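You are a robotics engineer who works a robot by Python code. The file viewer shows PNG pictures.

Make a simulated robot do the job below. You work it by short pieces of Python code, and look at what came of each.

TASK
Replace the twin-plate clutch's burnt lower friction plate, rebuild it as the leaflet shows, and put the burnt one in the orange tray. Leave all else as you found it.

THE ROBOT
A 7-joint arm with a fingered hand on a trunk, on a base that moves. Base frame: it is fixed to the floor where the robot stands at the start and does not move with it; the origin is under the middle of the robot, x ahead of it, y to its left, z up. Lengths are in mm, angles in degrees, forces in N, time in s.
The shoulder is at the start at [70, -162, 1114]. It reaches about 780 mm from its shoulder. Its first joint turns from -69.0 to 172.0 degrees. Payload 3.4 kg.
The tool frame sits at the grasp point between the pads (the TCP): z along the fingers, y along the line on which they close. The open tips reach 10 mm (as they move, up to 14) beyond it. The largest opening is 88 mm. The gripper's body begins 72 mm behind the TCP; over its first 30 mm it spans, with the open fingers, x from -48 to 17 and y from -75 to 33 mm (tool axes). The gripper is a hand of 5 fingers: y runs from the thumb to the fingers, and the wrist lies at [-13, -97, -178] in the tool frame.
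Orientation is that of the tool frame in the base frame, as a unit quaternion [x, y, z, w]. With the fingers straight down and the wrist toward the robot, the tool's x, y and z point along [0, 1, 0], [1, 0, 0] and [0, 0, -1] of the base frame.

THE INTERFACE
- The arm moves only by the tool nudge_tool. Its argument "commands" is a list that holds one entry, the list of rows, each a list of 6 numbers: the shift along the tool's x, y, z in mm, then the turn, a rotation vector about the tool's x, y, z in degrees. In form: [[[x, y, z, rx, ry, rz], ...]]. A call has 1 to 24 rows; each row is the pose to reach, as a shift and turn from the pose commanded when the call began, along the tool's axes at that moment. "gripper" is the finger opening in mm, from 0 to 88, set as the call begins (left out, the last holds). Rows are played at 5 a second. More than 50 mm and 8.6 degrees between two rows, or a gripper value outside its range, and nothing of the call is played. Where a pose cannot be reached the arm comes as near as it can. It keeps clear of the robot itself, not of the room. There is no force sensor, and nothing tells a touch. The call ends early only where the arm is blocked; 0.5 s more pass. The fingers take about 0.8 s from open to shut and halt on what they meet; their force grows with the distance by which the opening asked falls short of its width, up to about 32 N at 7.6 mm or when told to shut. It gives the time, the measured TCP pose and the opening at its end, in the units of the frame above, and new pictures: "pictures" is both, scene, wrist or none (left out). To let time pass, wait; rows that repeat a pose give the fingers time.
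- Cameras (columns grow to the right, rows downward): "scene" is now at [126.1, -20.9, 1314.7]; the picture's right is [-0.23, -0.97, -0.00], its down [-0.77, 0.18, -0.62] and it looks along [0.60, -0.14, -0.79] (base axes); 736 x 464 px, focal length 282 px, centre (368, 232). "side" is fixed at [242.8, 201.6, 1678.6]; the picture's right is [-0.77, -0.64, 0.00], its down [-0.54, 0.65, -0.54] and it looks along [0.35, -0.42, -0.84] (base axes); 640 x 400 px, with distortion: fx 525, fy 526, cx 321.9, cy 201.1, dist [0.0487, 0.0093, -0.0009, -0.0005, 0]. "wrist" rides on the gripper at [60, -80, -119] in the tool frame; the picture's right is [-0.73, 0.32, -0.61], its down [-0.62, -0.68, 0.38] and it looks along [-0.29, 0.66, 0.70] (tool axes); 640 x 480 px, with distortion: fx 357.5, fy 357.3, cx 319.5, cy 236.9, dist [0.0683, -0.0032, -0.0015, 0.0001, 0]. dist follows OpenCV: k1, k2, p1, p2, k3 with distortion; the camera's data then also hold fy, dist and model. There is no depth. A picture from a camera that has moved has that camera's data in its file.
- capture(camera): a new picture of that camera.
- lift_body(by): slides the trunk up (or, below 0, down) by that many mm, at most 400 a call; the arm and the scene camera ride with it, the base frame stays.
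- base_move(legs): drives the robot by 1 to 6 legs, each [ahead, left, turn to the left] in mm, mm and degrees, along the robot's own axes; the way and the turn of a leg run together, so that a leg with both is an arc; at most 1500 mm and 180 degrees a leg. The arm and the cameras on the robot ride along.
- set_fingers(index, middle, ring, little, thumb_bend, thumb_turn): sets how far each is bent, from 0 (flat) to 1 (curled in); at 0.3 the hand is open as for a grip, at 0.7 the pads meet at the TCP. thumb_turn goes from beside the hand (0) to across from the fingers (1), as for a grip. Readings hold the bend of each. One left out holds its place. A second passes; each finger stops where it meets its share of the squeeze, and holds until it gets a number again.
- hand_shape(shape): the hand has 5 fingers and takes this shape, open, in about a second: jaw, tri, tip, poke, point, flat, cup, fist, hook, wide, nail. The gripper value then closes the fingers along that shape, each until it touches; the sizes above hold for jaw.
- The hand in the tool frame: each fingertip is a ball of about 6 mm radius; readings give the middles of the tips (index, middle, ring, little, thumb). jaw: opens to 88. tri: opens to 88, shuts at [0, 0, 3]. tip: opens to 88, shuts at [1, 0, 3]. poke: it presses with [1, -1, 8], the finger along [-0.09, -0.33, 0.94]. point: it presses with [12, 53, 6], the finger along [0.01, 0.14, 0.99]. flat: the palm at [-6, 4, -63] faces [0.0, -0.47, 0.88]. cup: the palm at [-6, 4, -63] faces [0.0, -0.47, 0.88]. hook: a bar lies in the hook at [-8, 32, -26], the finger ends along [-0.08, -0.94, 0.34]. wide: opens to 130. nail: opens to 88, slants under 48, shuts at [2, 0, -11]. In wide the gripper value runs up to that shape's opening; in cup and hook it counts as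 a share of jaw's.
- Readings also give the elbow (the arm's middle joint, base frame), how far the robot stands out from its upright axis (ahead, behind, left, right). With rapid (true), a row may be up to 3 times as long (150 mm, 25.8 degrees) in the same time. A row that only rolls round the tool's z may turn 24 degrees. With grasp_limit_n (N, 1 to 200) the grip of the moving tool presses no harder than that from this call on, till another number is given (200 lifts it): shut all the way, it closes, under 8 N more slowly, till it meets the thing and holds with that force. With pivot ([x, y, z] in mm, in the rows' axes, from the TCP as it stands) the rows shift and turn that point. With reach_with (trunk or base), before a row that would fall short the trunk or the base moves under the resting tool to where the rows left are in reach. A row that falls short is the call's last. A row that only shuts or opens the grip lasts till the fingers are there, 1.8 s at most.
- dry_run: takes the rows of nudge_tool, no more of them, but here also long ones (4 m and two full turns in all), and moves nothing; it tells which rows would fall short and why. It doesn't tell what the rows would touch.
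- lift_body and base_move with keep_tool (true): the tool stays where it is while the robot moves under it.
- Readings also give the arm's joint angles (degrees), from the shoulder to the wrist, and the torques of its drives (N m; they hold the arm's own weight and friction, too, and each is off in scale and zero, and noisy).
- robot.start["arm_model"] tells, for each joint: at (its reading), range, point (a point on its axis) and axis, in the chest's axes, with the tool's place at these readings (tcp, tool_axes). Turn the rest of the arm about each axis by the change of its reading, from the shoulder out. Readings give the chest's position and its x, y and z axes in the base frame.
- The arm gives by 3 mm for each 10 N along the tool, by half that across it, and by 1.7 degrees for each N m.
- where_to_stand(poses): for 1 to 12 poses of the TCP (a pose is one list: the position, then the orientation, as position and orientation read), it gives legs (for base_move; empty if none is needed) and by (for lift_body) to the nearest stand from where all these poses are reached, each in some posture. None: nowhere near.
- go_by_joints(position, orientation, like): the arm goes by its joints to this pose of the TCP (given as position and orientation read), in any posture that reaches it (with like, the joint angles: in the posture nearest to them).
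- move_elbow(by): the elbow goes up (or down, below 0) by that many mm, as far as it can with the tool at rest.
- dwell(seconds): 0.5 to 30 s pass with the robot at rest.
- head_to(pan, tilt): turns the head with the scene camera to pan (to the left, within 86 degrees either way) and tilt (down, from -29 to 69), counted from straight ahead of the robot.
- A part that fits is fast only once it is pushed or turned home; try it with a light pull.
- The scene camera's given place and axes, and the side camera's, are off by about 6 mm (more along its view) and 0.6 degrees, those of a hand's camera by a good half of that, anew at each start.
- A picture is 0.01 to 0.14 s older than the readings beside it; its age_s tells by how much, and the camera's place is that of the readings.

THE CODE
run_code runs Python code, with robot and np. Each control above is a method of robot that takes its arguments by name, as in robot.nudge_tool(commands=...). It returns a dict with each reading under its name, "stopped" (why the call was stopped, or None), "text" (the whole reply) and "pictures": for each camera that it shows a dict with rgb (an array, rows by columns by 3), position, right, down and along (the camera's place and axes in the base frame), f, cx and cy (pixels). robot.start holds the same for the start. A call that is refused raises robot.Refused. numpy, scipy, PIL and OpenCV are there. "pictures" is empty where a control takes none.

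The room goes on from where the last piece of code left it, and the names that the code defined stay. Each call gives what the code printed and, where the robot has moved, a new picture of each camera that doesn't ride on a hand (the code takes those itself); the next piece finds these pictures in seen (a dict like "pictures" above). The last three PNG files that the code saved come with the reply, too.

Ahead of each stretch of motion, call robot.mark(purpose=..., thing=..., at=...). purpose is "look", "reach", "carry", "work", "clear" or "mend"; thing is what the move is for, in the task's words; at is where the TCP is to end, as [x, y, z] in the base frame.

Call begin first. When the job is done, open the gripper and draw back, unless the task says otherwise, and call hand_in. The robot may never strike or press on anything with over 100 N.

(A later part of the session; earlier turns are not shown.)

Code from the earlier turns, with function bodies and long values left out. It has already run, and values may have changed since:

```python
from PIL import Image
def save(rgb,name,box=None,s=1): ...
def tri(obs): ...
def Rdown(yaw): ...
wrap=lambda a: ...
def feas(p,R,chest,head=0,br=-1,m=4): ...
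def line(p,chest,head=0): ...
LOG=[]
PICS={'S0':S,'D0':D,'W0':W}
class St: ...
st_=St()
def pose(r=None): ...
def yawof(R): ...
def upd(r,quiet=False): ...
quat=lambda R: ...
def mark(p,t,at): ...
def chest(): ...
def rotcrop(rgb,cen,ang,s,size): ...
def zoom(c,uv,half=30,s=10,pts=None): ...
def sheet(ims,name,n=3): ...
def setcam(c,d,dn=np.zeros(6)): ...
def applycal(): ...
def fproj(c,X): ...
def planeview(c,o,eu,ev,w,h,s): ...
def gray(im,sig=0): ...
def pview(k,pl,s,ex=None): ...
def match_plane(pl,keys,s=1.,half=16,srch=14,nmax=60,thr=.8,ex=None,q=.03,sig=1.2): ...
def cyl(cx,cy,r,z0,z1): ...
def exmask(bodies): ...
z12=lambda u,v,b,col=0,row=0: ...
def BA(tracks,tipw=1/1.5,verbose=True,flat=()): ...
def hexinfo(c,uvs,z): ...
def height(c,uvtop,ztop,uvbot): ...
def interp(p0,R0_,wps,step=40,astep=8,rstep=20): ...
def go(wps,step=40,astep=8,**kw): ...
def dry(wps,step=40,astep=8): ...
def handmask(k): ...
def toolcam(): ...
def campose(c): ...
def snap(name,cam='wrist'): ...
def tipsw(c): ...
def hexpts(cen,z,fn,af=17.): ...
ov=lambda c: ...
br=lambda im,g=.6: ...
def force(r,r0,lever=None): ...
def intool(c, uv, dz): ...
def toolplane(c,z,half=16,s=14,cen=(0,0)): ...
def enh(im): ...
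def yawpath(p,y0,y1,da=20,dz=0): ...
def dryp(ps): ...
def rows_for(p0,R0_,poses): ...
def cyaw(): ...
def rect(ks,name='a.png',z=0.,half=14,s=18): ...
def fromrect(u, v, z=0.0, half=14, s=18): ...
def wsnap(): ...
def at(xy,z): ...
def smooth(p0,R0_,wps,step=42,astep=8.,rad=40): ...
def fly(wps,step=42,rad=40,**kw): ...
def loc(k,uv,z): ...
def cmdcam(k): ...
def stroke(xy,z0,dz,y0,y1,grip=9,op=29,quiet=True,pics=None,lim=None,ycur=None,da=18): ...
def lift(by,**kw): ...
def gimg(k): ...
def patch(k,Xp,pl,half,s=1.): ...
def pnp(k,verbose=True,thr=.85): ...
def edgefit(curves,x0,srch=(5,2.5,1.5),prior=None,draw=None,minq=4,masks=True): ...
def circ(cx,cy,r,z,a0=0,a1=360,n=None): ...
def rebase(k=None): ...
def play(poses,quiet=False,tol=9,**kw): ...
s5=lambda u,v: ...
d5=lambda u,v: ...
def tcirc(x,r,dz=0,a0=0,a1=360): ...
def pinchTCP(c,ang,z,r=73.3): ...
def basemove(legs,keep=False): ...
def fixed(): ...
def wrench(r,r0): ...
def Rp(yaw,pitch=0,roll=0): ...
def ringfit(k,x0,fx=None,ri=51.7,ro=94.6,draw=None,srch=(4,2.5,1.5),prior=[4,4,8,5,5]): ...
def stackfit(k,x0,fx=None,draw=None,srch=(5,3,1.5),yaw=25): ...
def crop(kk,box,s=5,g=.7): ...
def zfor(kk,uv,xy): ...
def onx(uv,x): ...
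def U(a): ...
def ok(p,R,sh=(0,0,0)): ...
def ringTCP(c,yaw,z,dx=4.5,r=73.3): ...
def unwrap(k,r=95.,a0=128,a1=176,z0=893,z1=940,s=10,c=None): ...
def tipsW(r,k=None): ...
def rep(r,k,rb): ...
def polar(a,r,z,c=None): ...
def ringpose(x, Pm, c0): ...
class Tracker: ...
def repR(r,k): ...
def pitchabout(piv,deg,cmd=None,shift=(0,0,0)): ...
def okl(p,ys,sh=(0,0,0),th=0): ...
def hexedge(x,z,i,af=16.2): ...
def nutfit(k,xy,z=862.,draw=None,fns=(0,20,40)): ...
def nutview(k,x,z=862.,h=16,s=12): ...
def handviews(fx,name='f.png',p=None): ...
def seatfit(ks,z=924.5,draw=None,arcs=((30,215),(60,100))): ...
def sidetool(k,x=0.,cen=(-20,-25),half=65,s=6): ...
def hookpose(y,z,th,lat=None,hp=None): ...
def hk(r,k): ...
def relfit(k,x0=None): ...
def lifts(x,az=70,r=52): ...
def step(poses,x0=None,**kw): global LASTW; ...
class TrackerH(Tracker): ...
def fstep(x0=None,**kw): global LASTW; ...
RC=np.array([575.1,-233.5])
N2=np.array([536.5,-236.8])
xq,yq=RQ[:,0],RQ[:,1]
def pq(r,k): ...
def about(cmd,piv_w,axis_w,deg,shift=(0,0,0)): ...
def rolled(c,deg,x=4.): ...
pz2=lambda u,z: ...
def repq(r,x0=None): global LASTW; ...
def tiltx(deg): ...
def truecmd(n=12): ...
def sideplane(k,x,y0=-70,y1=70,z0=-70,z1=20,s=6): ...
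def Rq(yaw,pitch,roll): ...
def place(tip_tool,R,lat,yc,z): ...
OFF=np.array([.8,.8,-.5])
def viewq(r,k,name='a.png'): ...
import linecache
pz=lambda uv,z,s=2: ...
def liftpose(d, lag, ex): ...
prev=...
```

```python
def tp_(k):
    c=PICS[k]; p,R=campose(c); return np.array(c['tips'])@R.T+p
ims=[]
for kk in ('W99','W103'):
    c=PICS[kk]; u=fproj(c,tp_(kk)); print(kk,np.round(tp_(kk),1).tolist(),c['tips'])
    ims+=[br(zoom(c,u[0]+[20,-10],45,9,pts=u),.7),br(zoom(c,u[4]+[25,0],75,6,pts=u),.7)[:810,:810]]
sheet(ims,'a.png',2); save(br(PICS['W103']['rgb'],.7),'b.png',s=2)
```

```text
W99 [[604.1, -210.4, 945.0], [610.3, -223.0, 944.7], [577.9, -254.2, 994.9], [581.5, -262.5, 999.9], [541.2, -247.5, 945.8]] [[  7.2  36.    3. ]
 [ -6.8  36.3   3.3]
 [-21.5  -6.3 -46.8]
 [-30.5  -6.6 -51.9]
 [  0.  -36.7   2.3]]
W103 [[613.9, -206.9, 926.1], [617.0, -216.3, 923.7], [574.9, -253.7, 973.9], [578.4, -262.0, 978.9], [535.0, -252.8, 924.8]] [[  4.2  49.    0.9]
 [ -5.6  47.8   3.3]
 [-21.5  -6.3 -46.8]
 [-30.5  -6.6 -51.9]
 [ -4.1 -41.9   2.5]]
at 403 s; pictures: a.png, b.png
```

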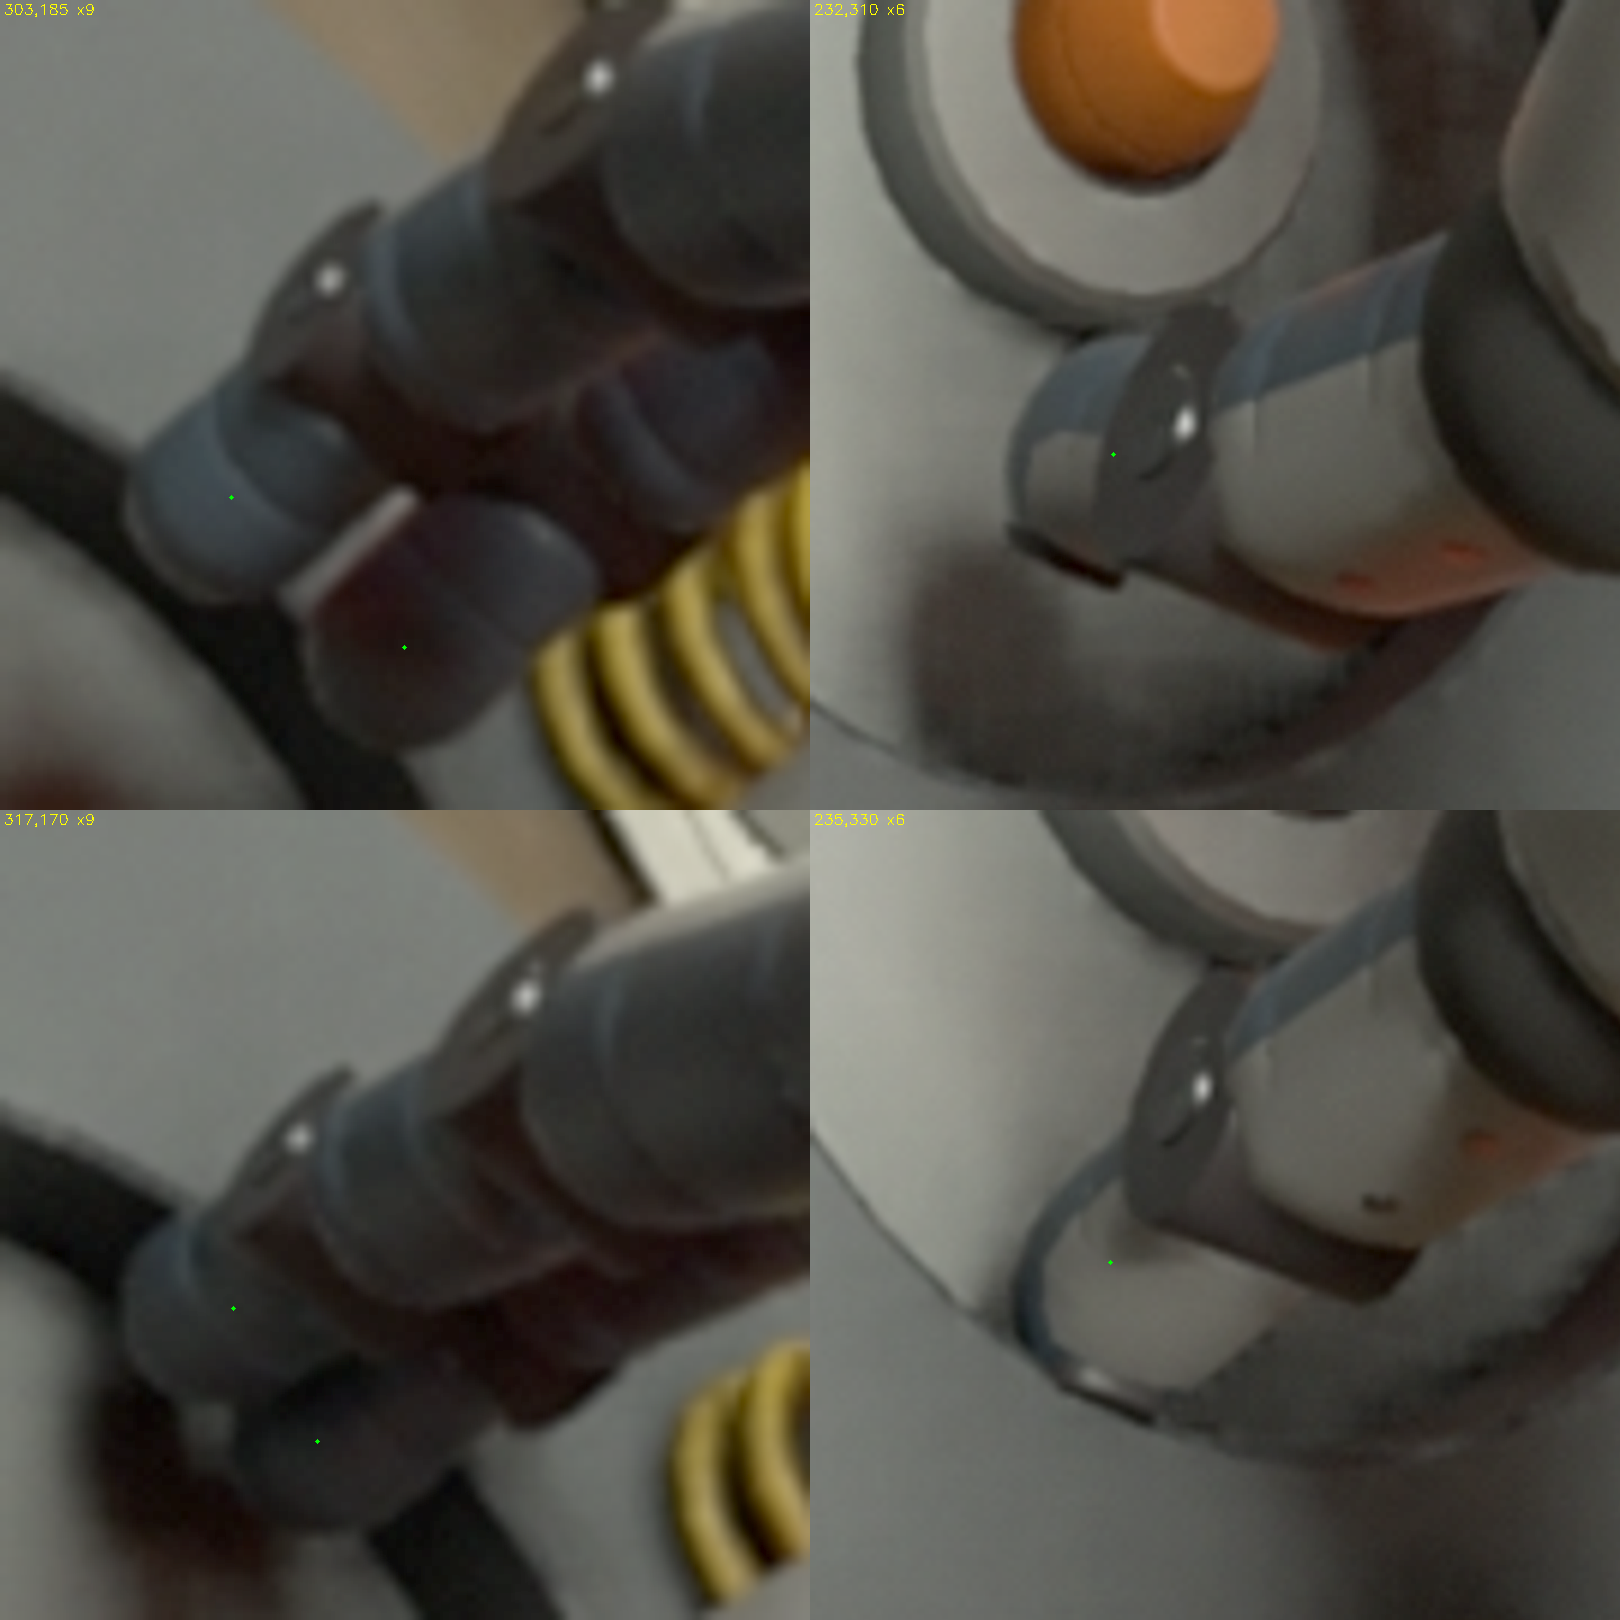

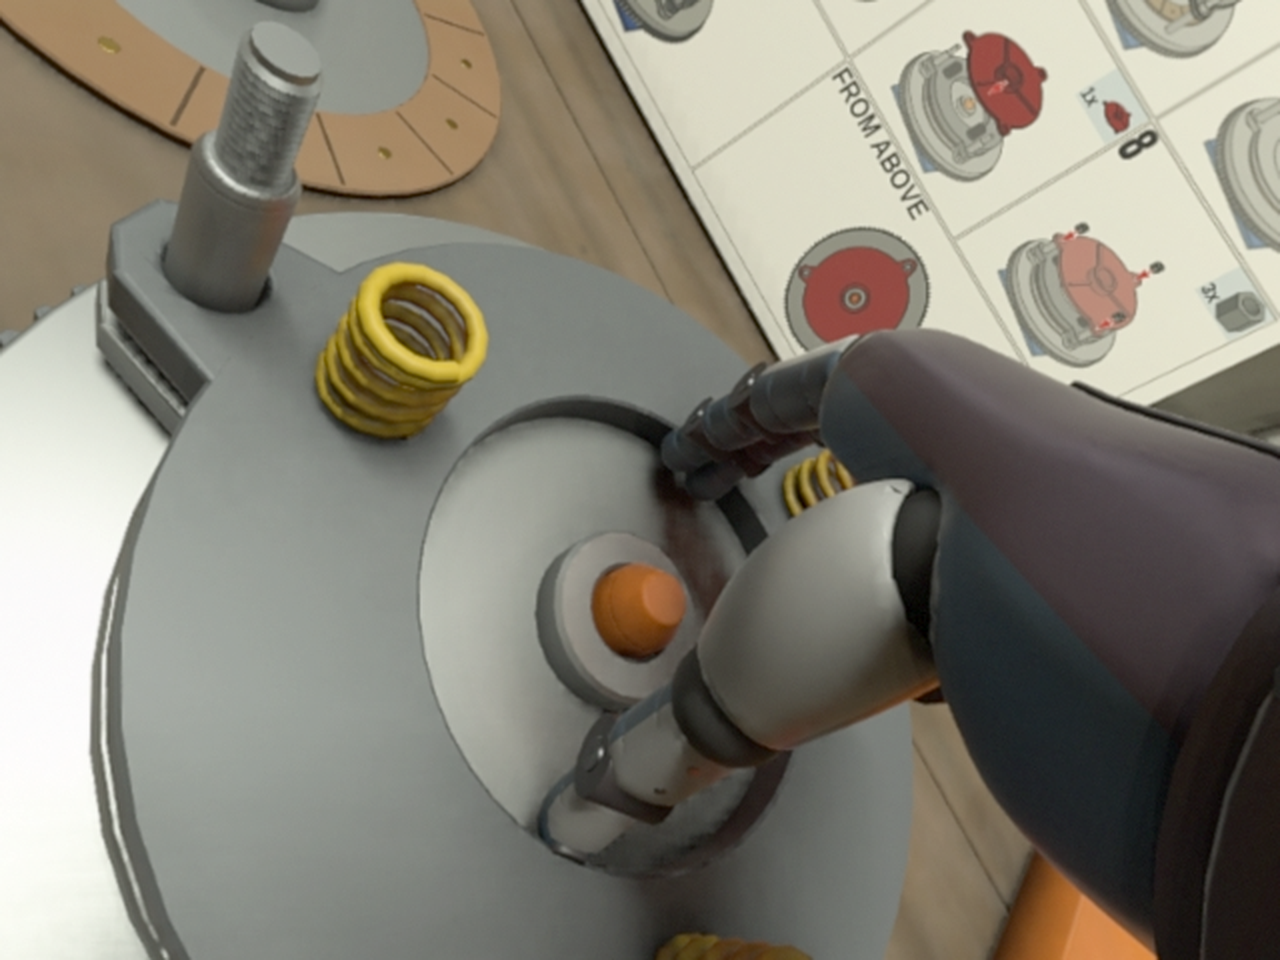

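```python
RG=Rq(-29,.5,21); PG=place((6,27,4.3),RG,6.5,49.,919.5)
mark('mend','pressure ring',PG)
r=play([(st_.cmd[0]+[0,0,5],st_.cmd[1])],quiet=True,tol=14)
r=upd(robot.set_fingers(index=.43,thumb_bend=.42),True); print(r['bend'],r['fingertips'])
r=go([(PG+OFF+[0,0,14],RG)],step=8,grasp_limit_n=26)
k=wsnap(); pnp(k); pq(r,k); print(r['fingertips']); fx=viewq(r,k)
```

```text
[0.44, 0.0, 0.06, 0.0, 0.33, 1.0] [[5.4, 34.7, 2.5], [-9.7, 88.6, -16.6], [-26.4, 77.5, -14.5], [-45.8, 63.8, -31.3], [0.1, -38.0, 2.0]]
t=405.5 p [ 507.9 -196.5  935.2] yaw -28.6 z-ax [ 9.28 18.58] gap 63.4 q [84.8, 61.6, -116.9, 132.1, 21.3, -66.8, 129.0]  
   err [-1.23 -0.08  0.1 ] [0.35 0.14 0.41]
W171 n 49 med 0.23 sg [0.36 0.32 0.27] tcp [ 508.53 -197.79  935.61] -cmd [-0.6  -1.37  0.51] rot [0.31 0.26 0.38]
W171 lag [ 0.6  1.4 -0.5] F [ 3.4  1.9 -2.1] | i,m,r,t lat [  5.1 -15.5 -30.3  -0.3] yc [ 40.9 -13.4  -2.2 118.2] z [934.7 946.2 938.4 934.9] bend [0.44, 0.0, 0.06, 0.0, 0.33, 1.0] t 405.5
[[5.4, 34.7, 2.5], [-9.7, 88.6, -16.6], [-26.4, 77.5, -14.5], [-45.8, 63.8, -31.3], [0.5, -42.6, 1.6]]
at 406 s; pictures: scene, side, a.png
```

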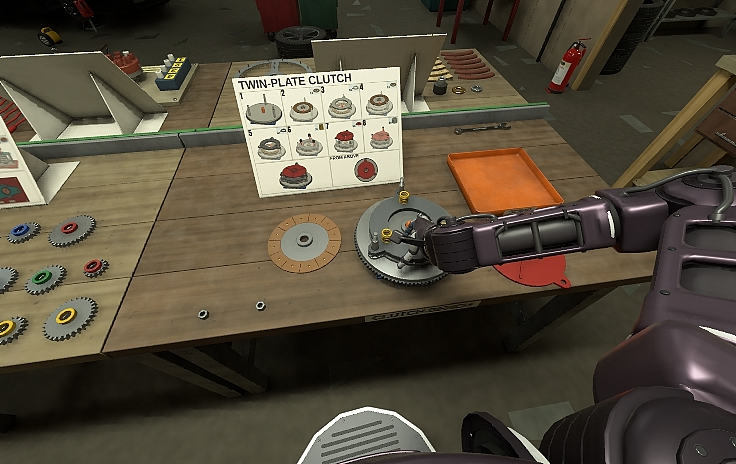

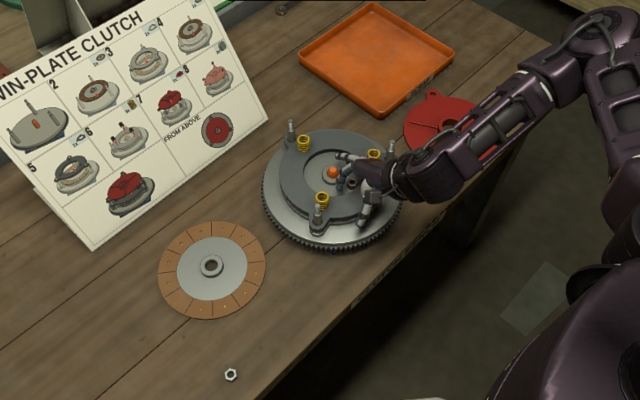

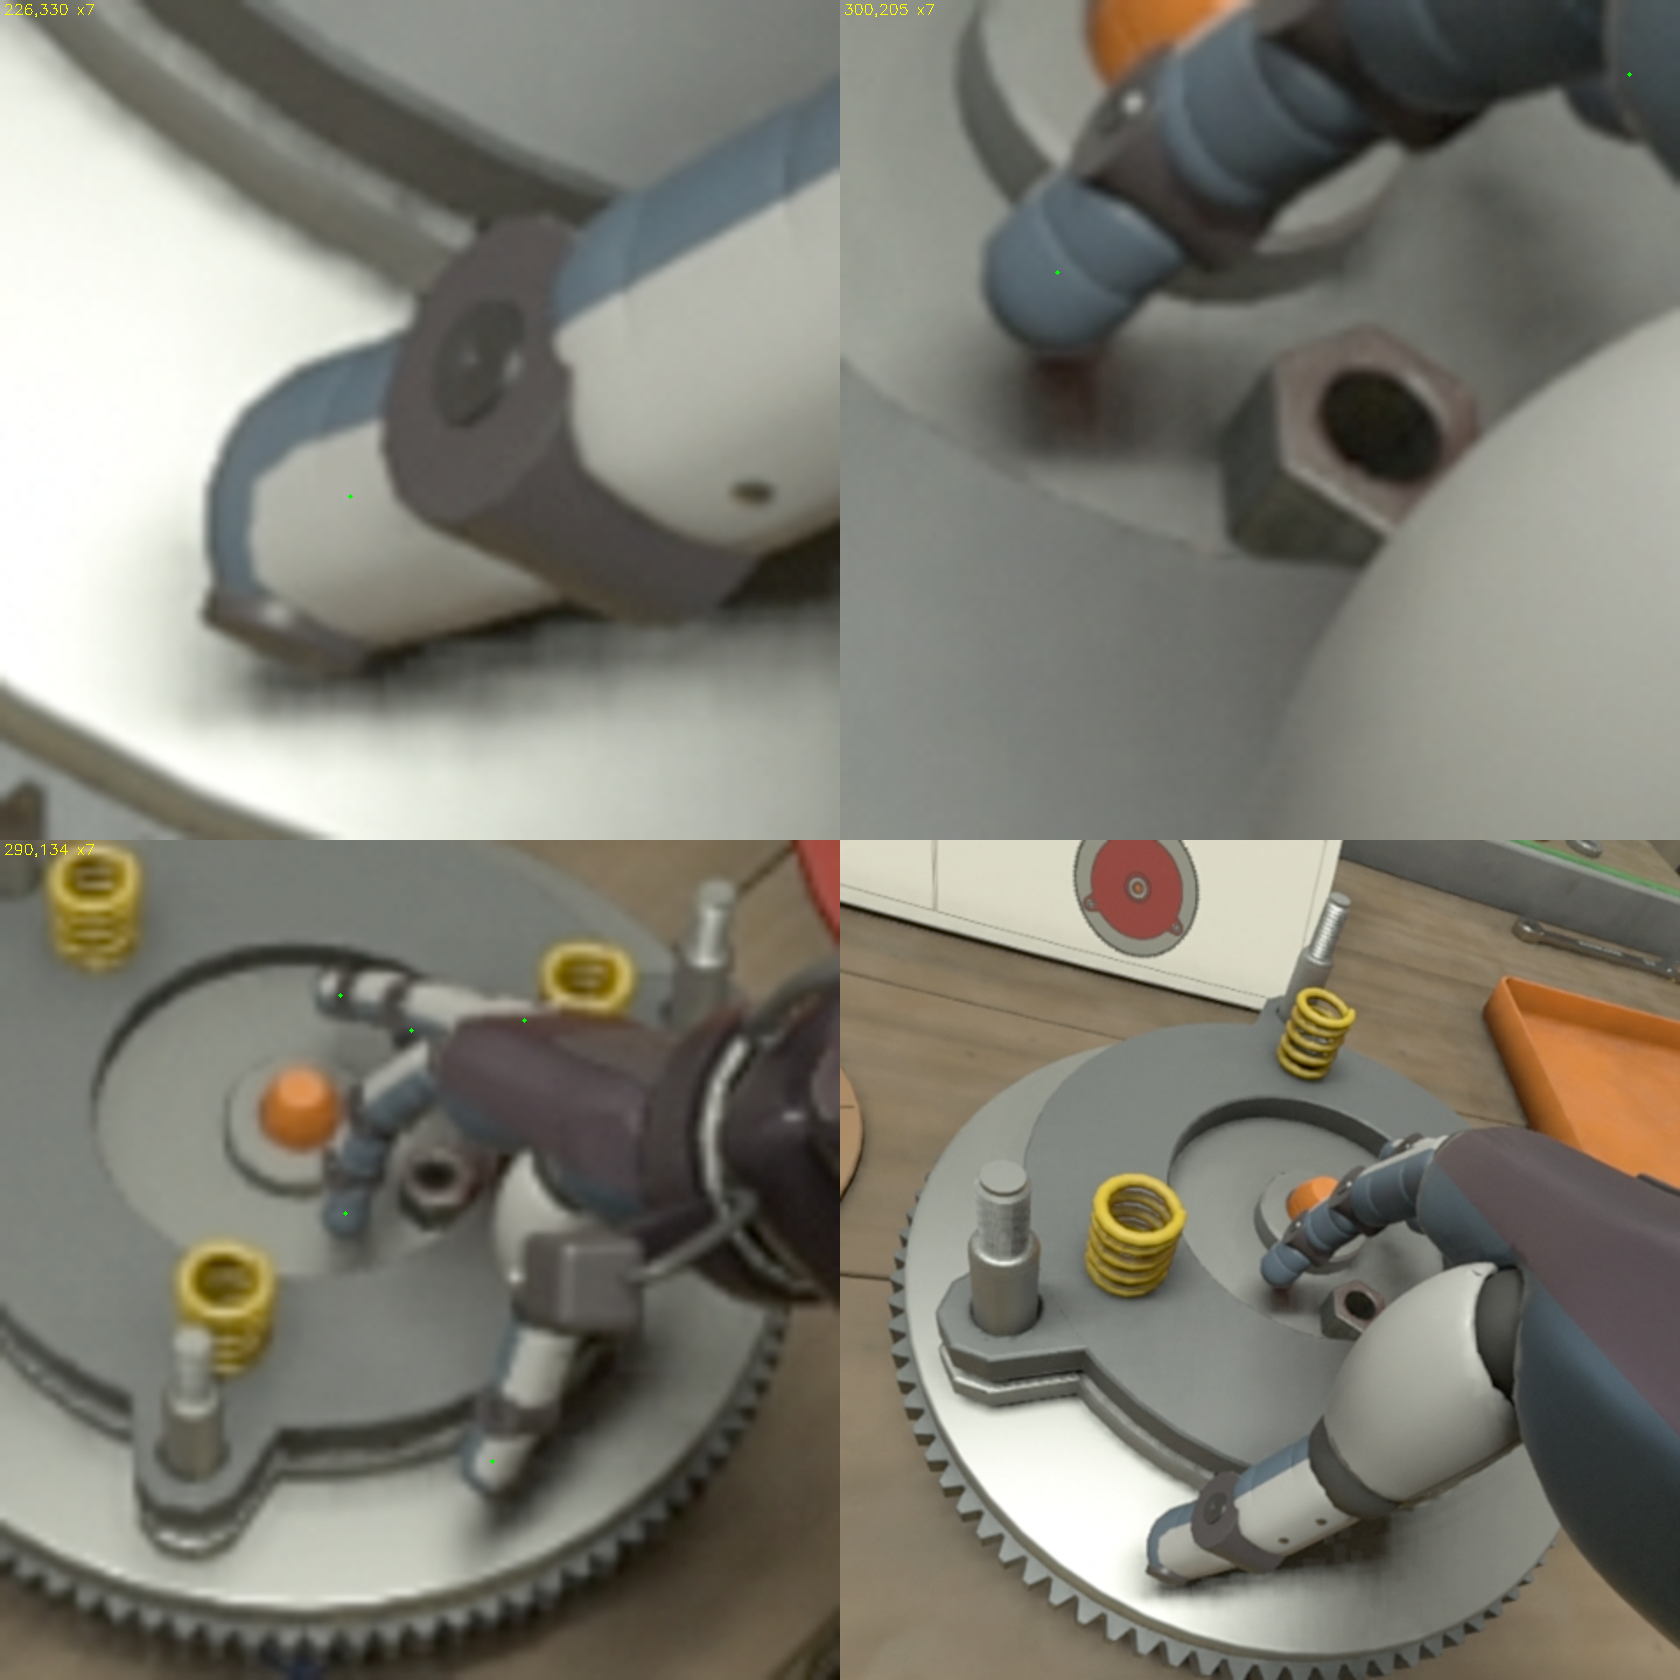

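```python
OFF=np.array([.6,1.3,-.5])
RG=Rq(-29,-1.5,22); PG=place((6,27,4.3),RG,6.5,49.,919.5)
r=go([(PG+OFF+[0,0,3],RG)],step=8); rb=r
r=go([(PG+OFF+[0,0,-2.5],RG)],step=3.5,quiet=True); k=wsnap(); pnp(k,False); pq(r,k); print(r['fingertips'])
r=upd(robot.set_fingers(index=.75),True); k=wsnap(); pnp(k,False); pq(r,k); print(r['fingertips'])
r=upd(robot.dwell(seconds=.6),True); k=wsnap(); pnp(k,False); pq(r,k); print(r['fingertips']); fx=viewq(r,k)
```

```text
t=406.4 p [ 507.9 -196.2  923.5] yaw -28.8 z-ax [11.55 18.63] gap 63.1 q [81.2, 61.1, -117.0, 131.5, 14.7, -67.2, 132.1]  
   err [-0.97 -0.27  0.47] [0.53 0.01 0.21]
W172 lag [ 0.7  0.7 -1.7] F [-1.7 -0.6 -1.9] | i,m,r,t lat [  5.4 -15.1 -29.7  -0.2] yc [ 40.4 -11.8  -1.  120.2] z [918.9 933.4 924.8 916. ] bend [0.43, 0.0, 0.06, 0.0, 0.33, 1.0] t 407.2
[[4.5, 36.1, 3.4], [-9.7, 88.6, -16.6], [-26.4, 77.5, -14.5], [-45.8, 63.8, -31.3], [-0.5, -43.8, 1.9]]
W173 lag [-0.6  1.4 -3.1] F [-1.5 -3.5 -3.6] | i,m,r,t lat [  6.6 -15.2 -29.8   0.2] yc [ 47.5 -13.2  -2.5 117.5] z [920.  935.2 926.4 918.3] bend [0.49, 0.0, 0.06, 0.0, 0.33, 1.0] t 408.2
[[5.6, 27.5, 4.0], [-9.7, 88.6, -16.6], [-26.4, 77.5, -14.5], [-45.8, 63.8, -31.3], [0.1, -42.6, 1.0]]
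W174 lag [-0.6  1.3 -3. ] F [-1.6 -3.5 -3.7] | i,m,r,t lat [  6.7 -15.1 -29.8   0.2] yc [ 47.5 -13.2  -2.4 117.6] z [919.9 935.1 926.3 918.2] bend [0.49, 0.0, 0.06, 0.0, 0.33, 1.0] t 408.8
[[5.6, 27.5, 4.0], [-9.7, 88.6, -16.6], [-26.4, 77.5, -14.5], [-45.8, 63.8, -31.3], [0.1, -42.6, 1.0]]
at 409 s; pictures: scene, side, a.png
```

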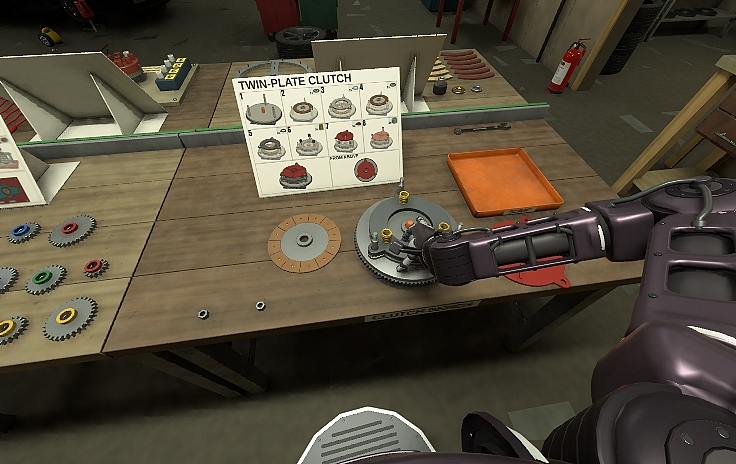

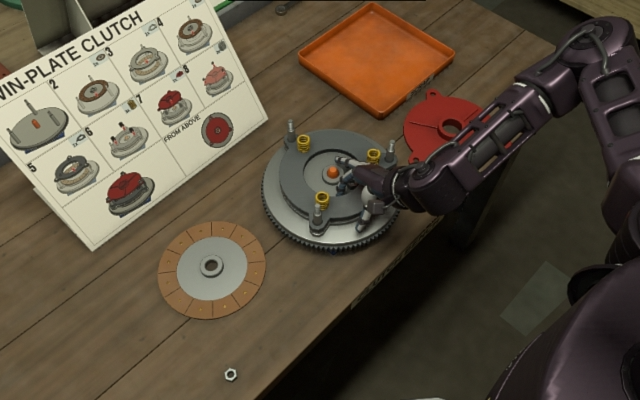

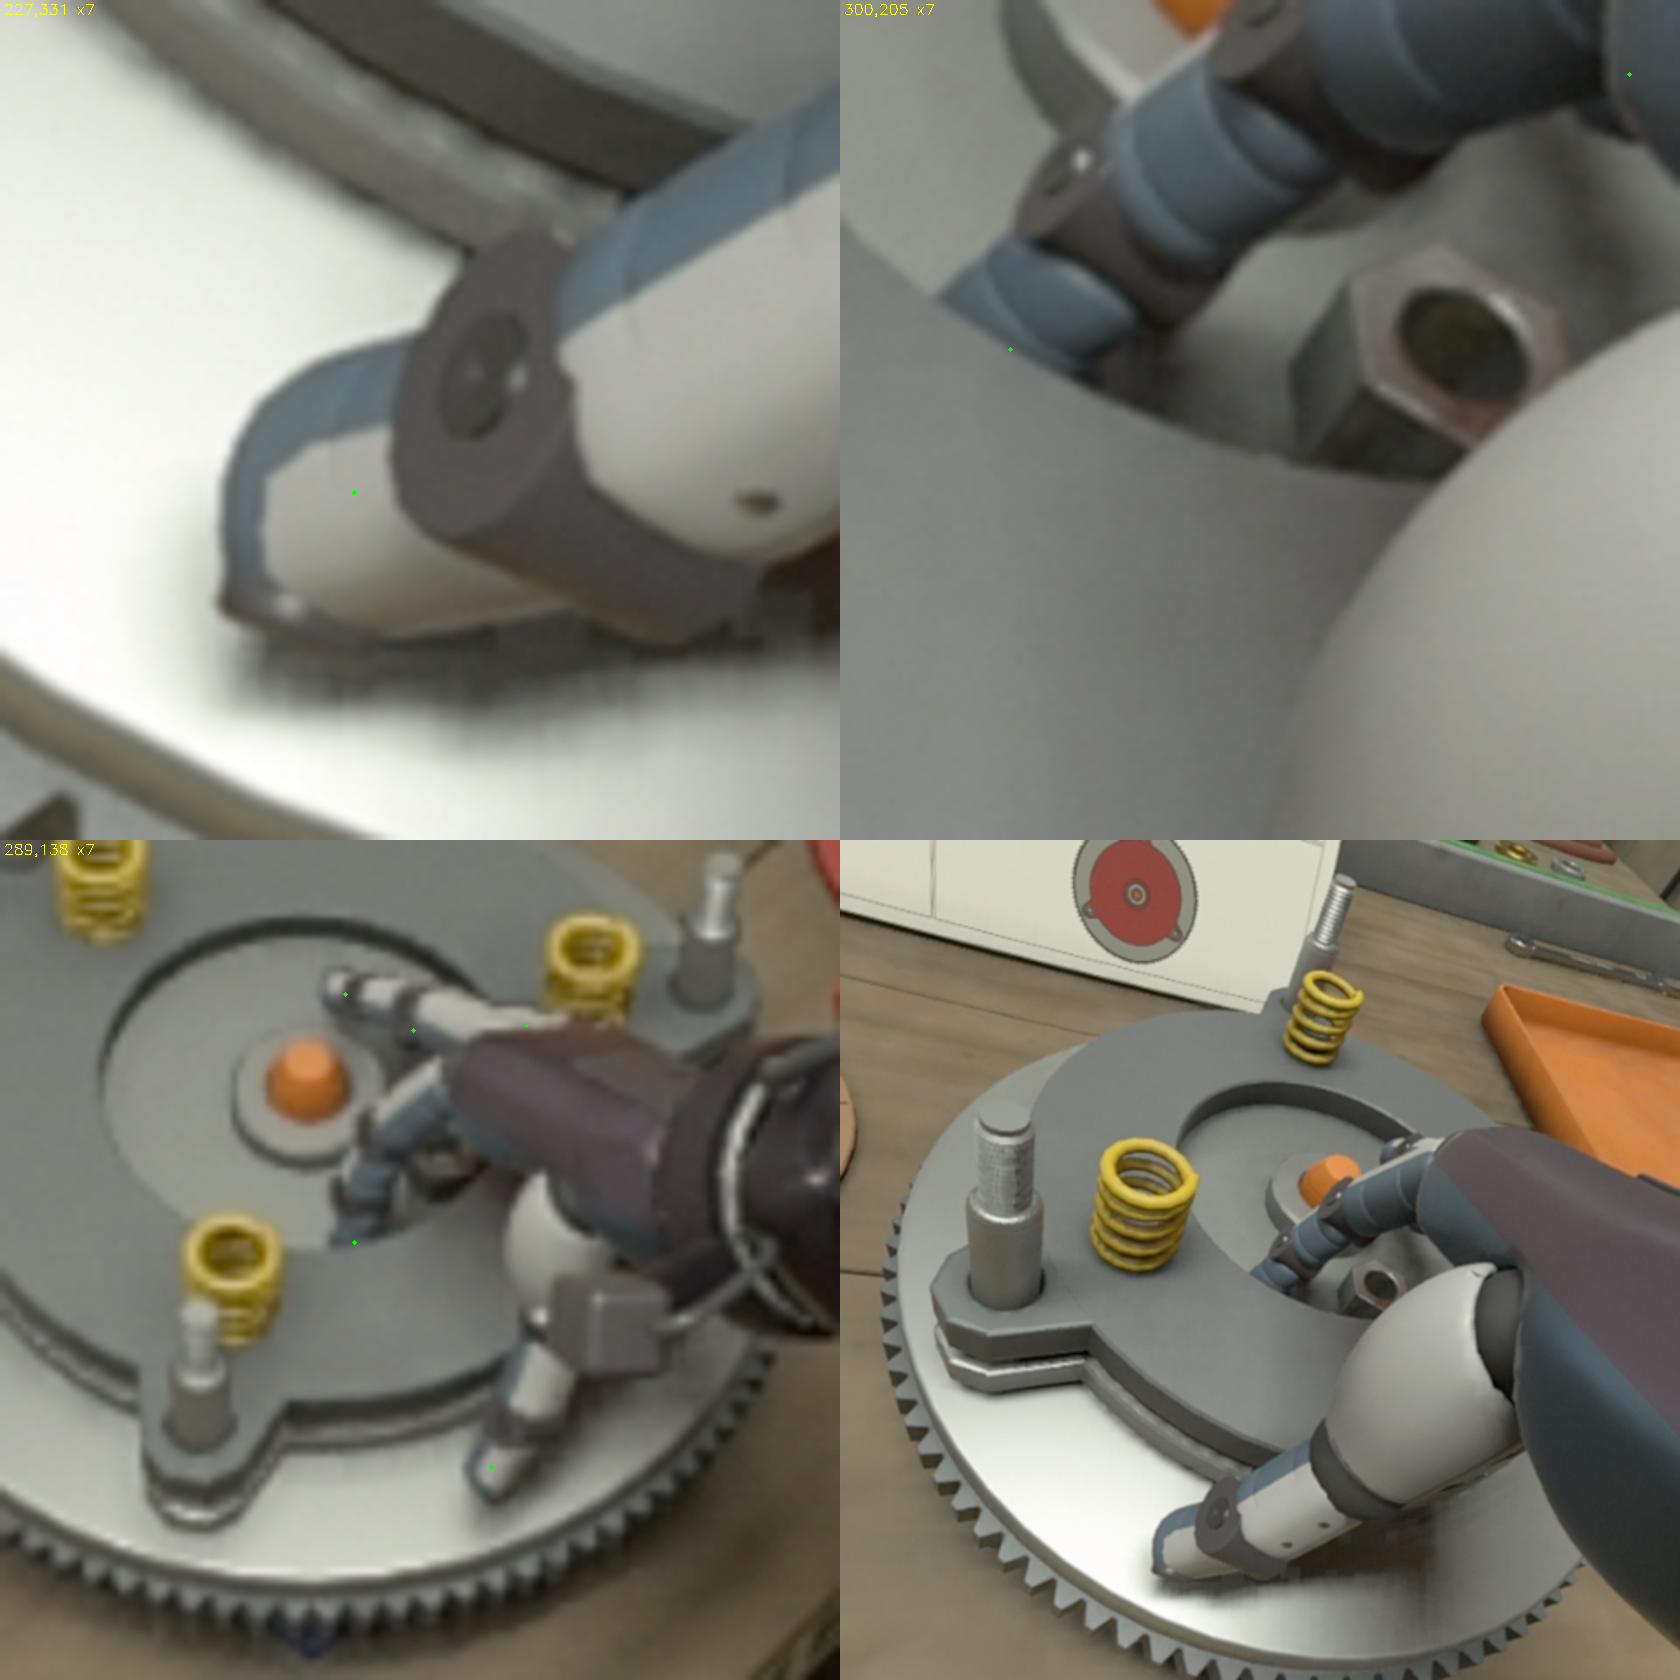

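```python
c1=st_.cmd
r=play([(c1[0]-3.5*yq,RG),(c1[0]-7*yq,RG),(c1[0]-7*yq,RG)],quiet=True,tol=14); k=wsnap(); pnp(k,False); pq(r,k); print(r['fingertips'])
r=upd(robot.dwell(seconds=.6),True); k=wsnap(); pnp(k,False); pq(r,k); print(r['fingertips'])
```

```text
W175 lag [-2.5  2.9 -2.3] F [-2. -6. -2.] | i,m,r,t lat [  6.2 -15.7 -30.3  -0.2] yc [ 48.9  -8.7   2.1 122. ] z [919.3 934.4 925.7 917.6] bend [0.47, 0.0, 0.06, 0.0, 0.33, 1.0] t 409.5
[[5.5, 30.6, 4.0], [-9.7, 88.6, -16.6], [-26.4, 77.5, -14.5], [-45.8, 63.8, -31.3], [0.1, -42.6, 1.0]]
W176 lag [-2.3  2.7 -2.4] F [-2.3 -6.1 -1.4] | i,m,r,t lat [  6.2 -15.6 -30.2  -0.1] yc [ 49.2  -8.4   2.3 122.1] z [919.4 934.4 925.7 916.3] bend [0.46, 0.0, 0.06, 0.0, 0.33, 1.0] t 410.1
[[5.5, 30.6, 4.0], [-9.7, 88.6, -16.6], [-26.4, 77.5, -14.5], [-45.8, 63.8, -31.3], [-0.5, -42.5, 2.3]]
at 410 s; pictures: scene, side
```

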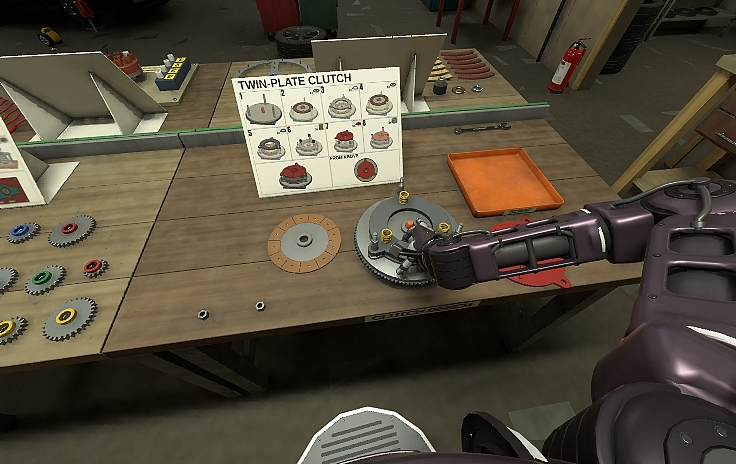

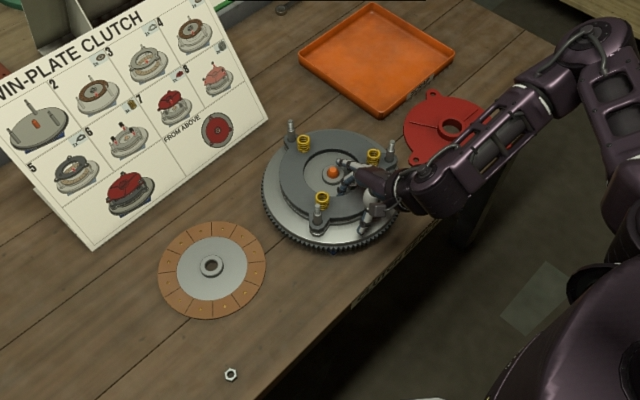

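```python
r=upd(robot.set_fingers(thumb_bend=.18),True)
r=go([(c1[0]+21*yq+[0,0,.5],RG)],step=12,quiet=True,tol=14)
r=upd(robot.set_fingers(index=.70),True); k=wsnap(); pnp(k,False); pq(r,k); print(r['fingertips'])
r=go([(c1[0]+8*yq+[0,0,1.5],RG)],step=5,quiet=True,tol=20); k=wsnap(); pnp(k,False); pq(r,k); print(r['fingertips']); fx=viewq(r,k)
```

```text
W177 lag [ 0.3  1.  -2.8] F [-2.1 -0.6 -1.1] | i,m,r,t lat [  5.1 -15.1 -29.7  -0.5] yc [ 48.1 -33.4 -22.7 113.9] z [919.9 934.6 926.  921.9] bend [0.69, 0.0, 0.06, 0.0, 0.2, 0.97] t 413.7
[[4.5, 6.8, 3.0], [-9.7, 88.6, -16.6], [-26.4, 77.5, -14.5], [-45.8, 63.8, -31.3], [1.0, -58.9, -2.3]]
W178 lag [-4.8  2.3 -4.3] F [-1.  -7.4 -5.7] | i,m,r,t lat [  6.  -14.  -28.7   1. ] yc [ 49.5 -25.4 -14.6 121.7] z [919.2 937.8 929.1 923.8] bend [0.6, 0.0, 0.06, 0.0, 0.19, 0.98] t 415.0
[[2.8, 13.1, 6.1], [-9.7, 88.6, -16.6], [-26.4, 77.5, -14.5], [-45.8, 63.8, -31.3], [1.0, -58.9, -2.3]]
at 415 s; pictures: scene, side, a.png
```

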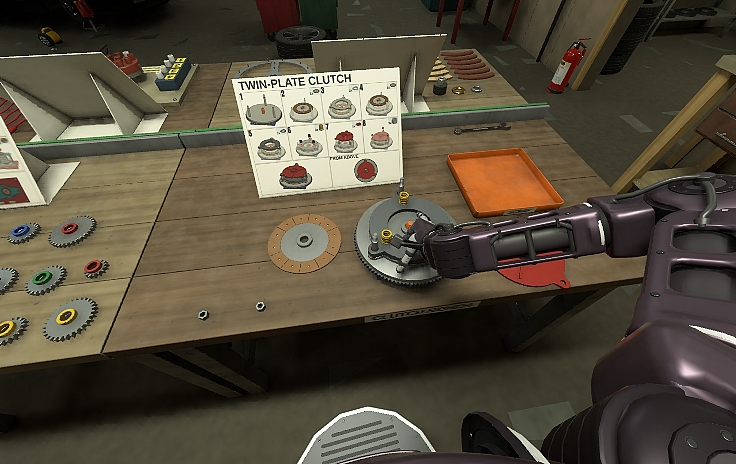

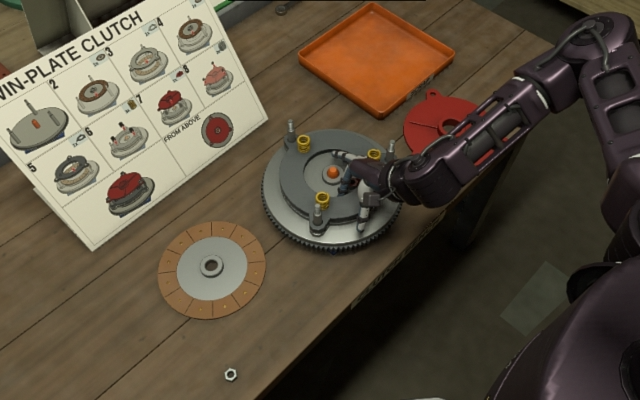

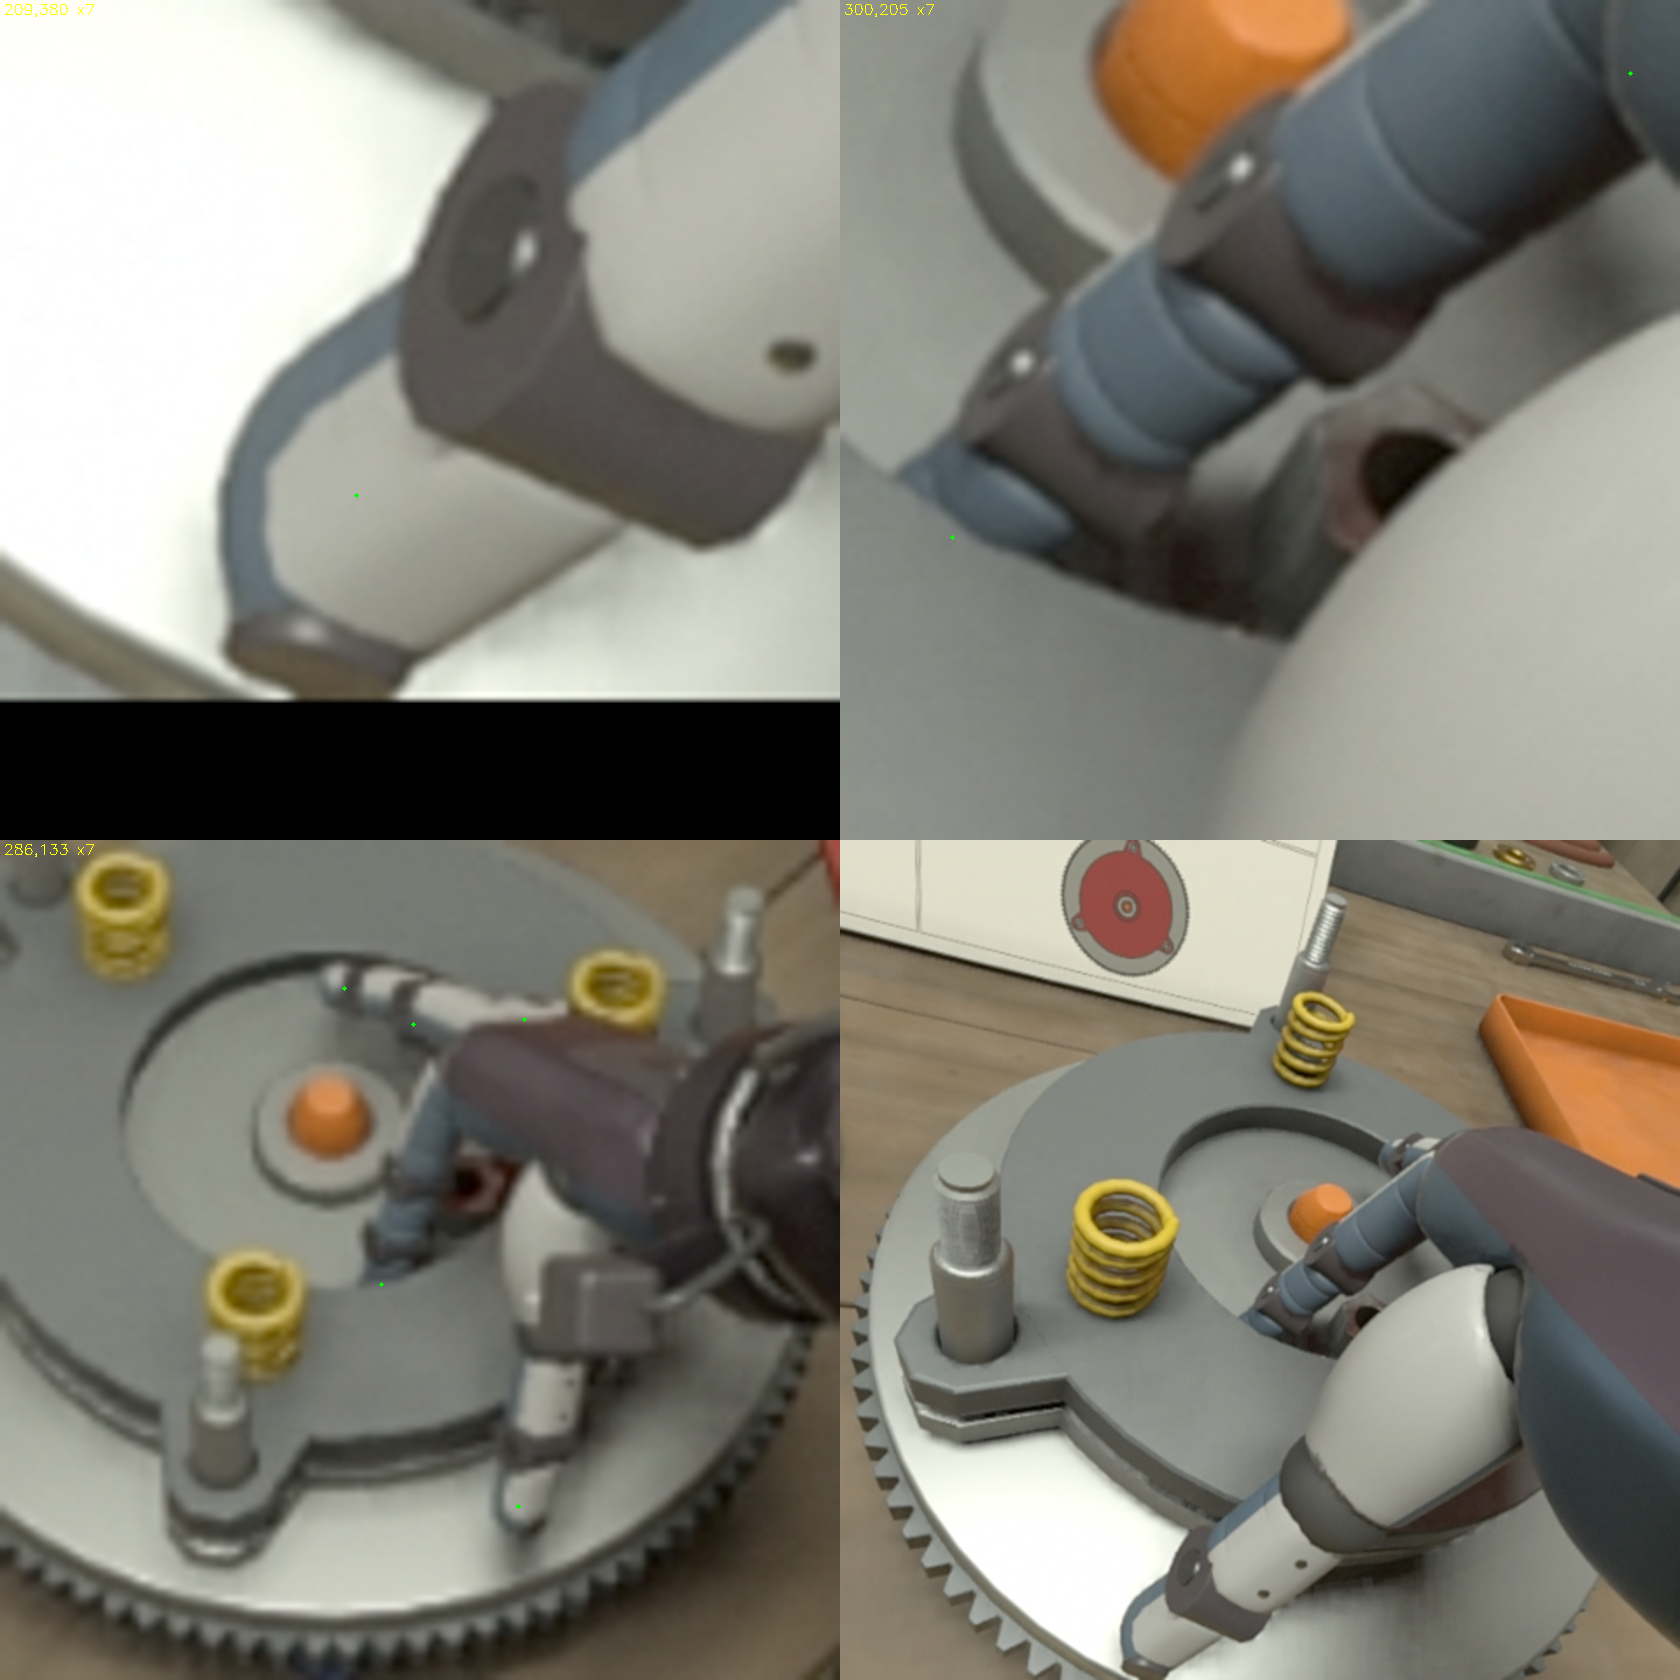

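```python
YP=38; RQ=Rdown(YP); xq_old,yq_old=xq.copy(),yq.copy(); xq,yq=RQ[:,0].copy(),RQ[:,1].copy(); PIVF=polar(YP-6,92,912.3)
RG=Rq(YP,3.7,-19)
P0=place((-23,8,-.8),RG,-7,45.5,919.8)
print(P0,(at(N2,0)-at(RC,0))@np.c_[xq,-yq])
cur=st_.cmd
w=[(cur[0]+9*yq_old+[0,0,8],cur[1],8),(cur[0]+6*yq_old+[0,0,30],Rq(-27,0,8))]
mid=lambda a,roll,z:(place((0,0,0),Rq(a,0,roll),0,0,z)-62*Rdown(a)[:,1],Rq(a,0,roll))
w+=[mid(5,-2,954),(P0+[0,0,30],RG)]
ps=smooth(*st_.cmd,w,30,rad=10); print(len(ps),dryp(ps+[(P0,RG),(P0-18*yq+[0,0,4],RG),about((P0-18*yq+[0,0,4],RG),PIVF,xq,5.5,(0,0,7))])[:300])
```

```text
[ 523.62 -255.34  912.09] [21.16 32.45]
13 every row is in reach
fingertips at the last pose, as now bent (base frame): [[519.0, -258.0, 930.0], [584.0, -212.0, 943.0], [585.0, -232.0, 949.0], [585.0, -248.0, 972.0], [464.0, -300.0, 950.0]]
at 415 s; pictures: scene, side
```

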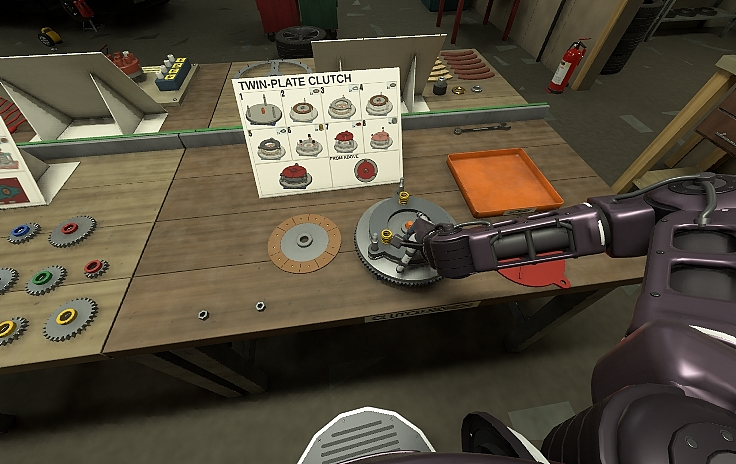

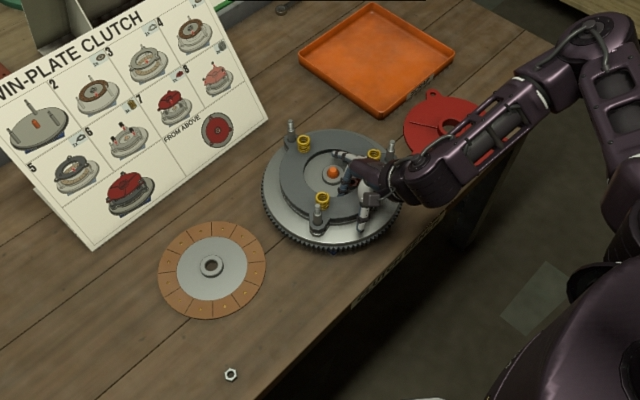

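```python
mark('mend','pressure ring',P0)
r=play(ps,tol=14)
r=upd(robot.set_fingers(index=0.,ring=.68),True); print(r['bend'])
r=go([(P0+[0,0,16],RG)],step=7)
k=wsnap(); pnp(k); pq(r,k); print(r['fingertips'])
def viewq(r,k,name='a.png'):
    c=PICS[k]; T=tipsW(r,k); u=fproj(c,T)
    fx=fixed(); d=PICS[fx[1]]; pnp(fx[1],False); e=br(zoom(d,fproj(d,at(RC,919)[None]-30*yq)[0],60,7,pts=fproj(d,T)),.7)
    s_=PICS[fx[0]]; g=br(zoom(s_,fproj(s_,at(RC,919)[None]-30*yq)[0],42,10,pts=fproj(s_,T)),.7)
    a=br(zoom(c,(u[4]+u[2])/2,105,4,pts=u),.7)
    f=np.array(Image.fromarray(br(c['rgb'],.7)).crop((80,0,560,480)).resize((840,840),Image.BICUBIC))
    sheet([a,f,e,g],name,2); return fx
fx=viewq(r,k)
```

```text
t=418.0 p [ 523.7 -256.5  943.7] yaw 38.4 z-ax [  8.71 -16.67] gap 45.9 q [96.6, 67.0, -122.9, 123.2, 39.0, -44.5, 35.3]  
   err [ 0.08 -1.16  1.61] [0.13 0.15 0.42]
[0.35, 0.0, 0.52, 0.0, 0.17, 0.97]
t=420.2 p [ 523.7 -256.   929.7] yaw 38.2 z-ax [  8.57 -16.65] gap 121.2 q [93.7, 66.3, -122.6, 122.0, 35.8, -43.6, 37.4]  
   err [ 0.08 -0.66  1.61] [0.19 0.22 0.16]
W179 n 45 med 0.10 sg [0.44 0.4  0.34] tcp [ 523.5  -256.64  928.76] -cmd [-0.12 -1.3   0.67] rot [0.29 0.22 0.2 ]
W179 lag [ 0.1  1.3 -0.7] F [-0.4  2.9 -1. ] | i,m,r,t lat [27.8 10.  -8.1 15. ] yc [-21.7 -34.7  45.7 113.5] z [936.2 941.8 935.6 934.4] bend [0.05, 0.0, 0.68, 0.0, 0.17, 0.98] t 420.2
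[[9.3, 76.1, -16.2], [-9.7, 88.6, -16.6], [-22.9, 8.7, -0.1], [-45.8, 63.8, -31.3], [1.0, -58.9, -2.3]]
at 420 s; pictures: scene, side, a.png
```

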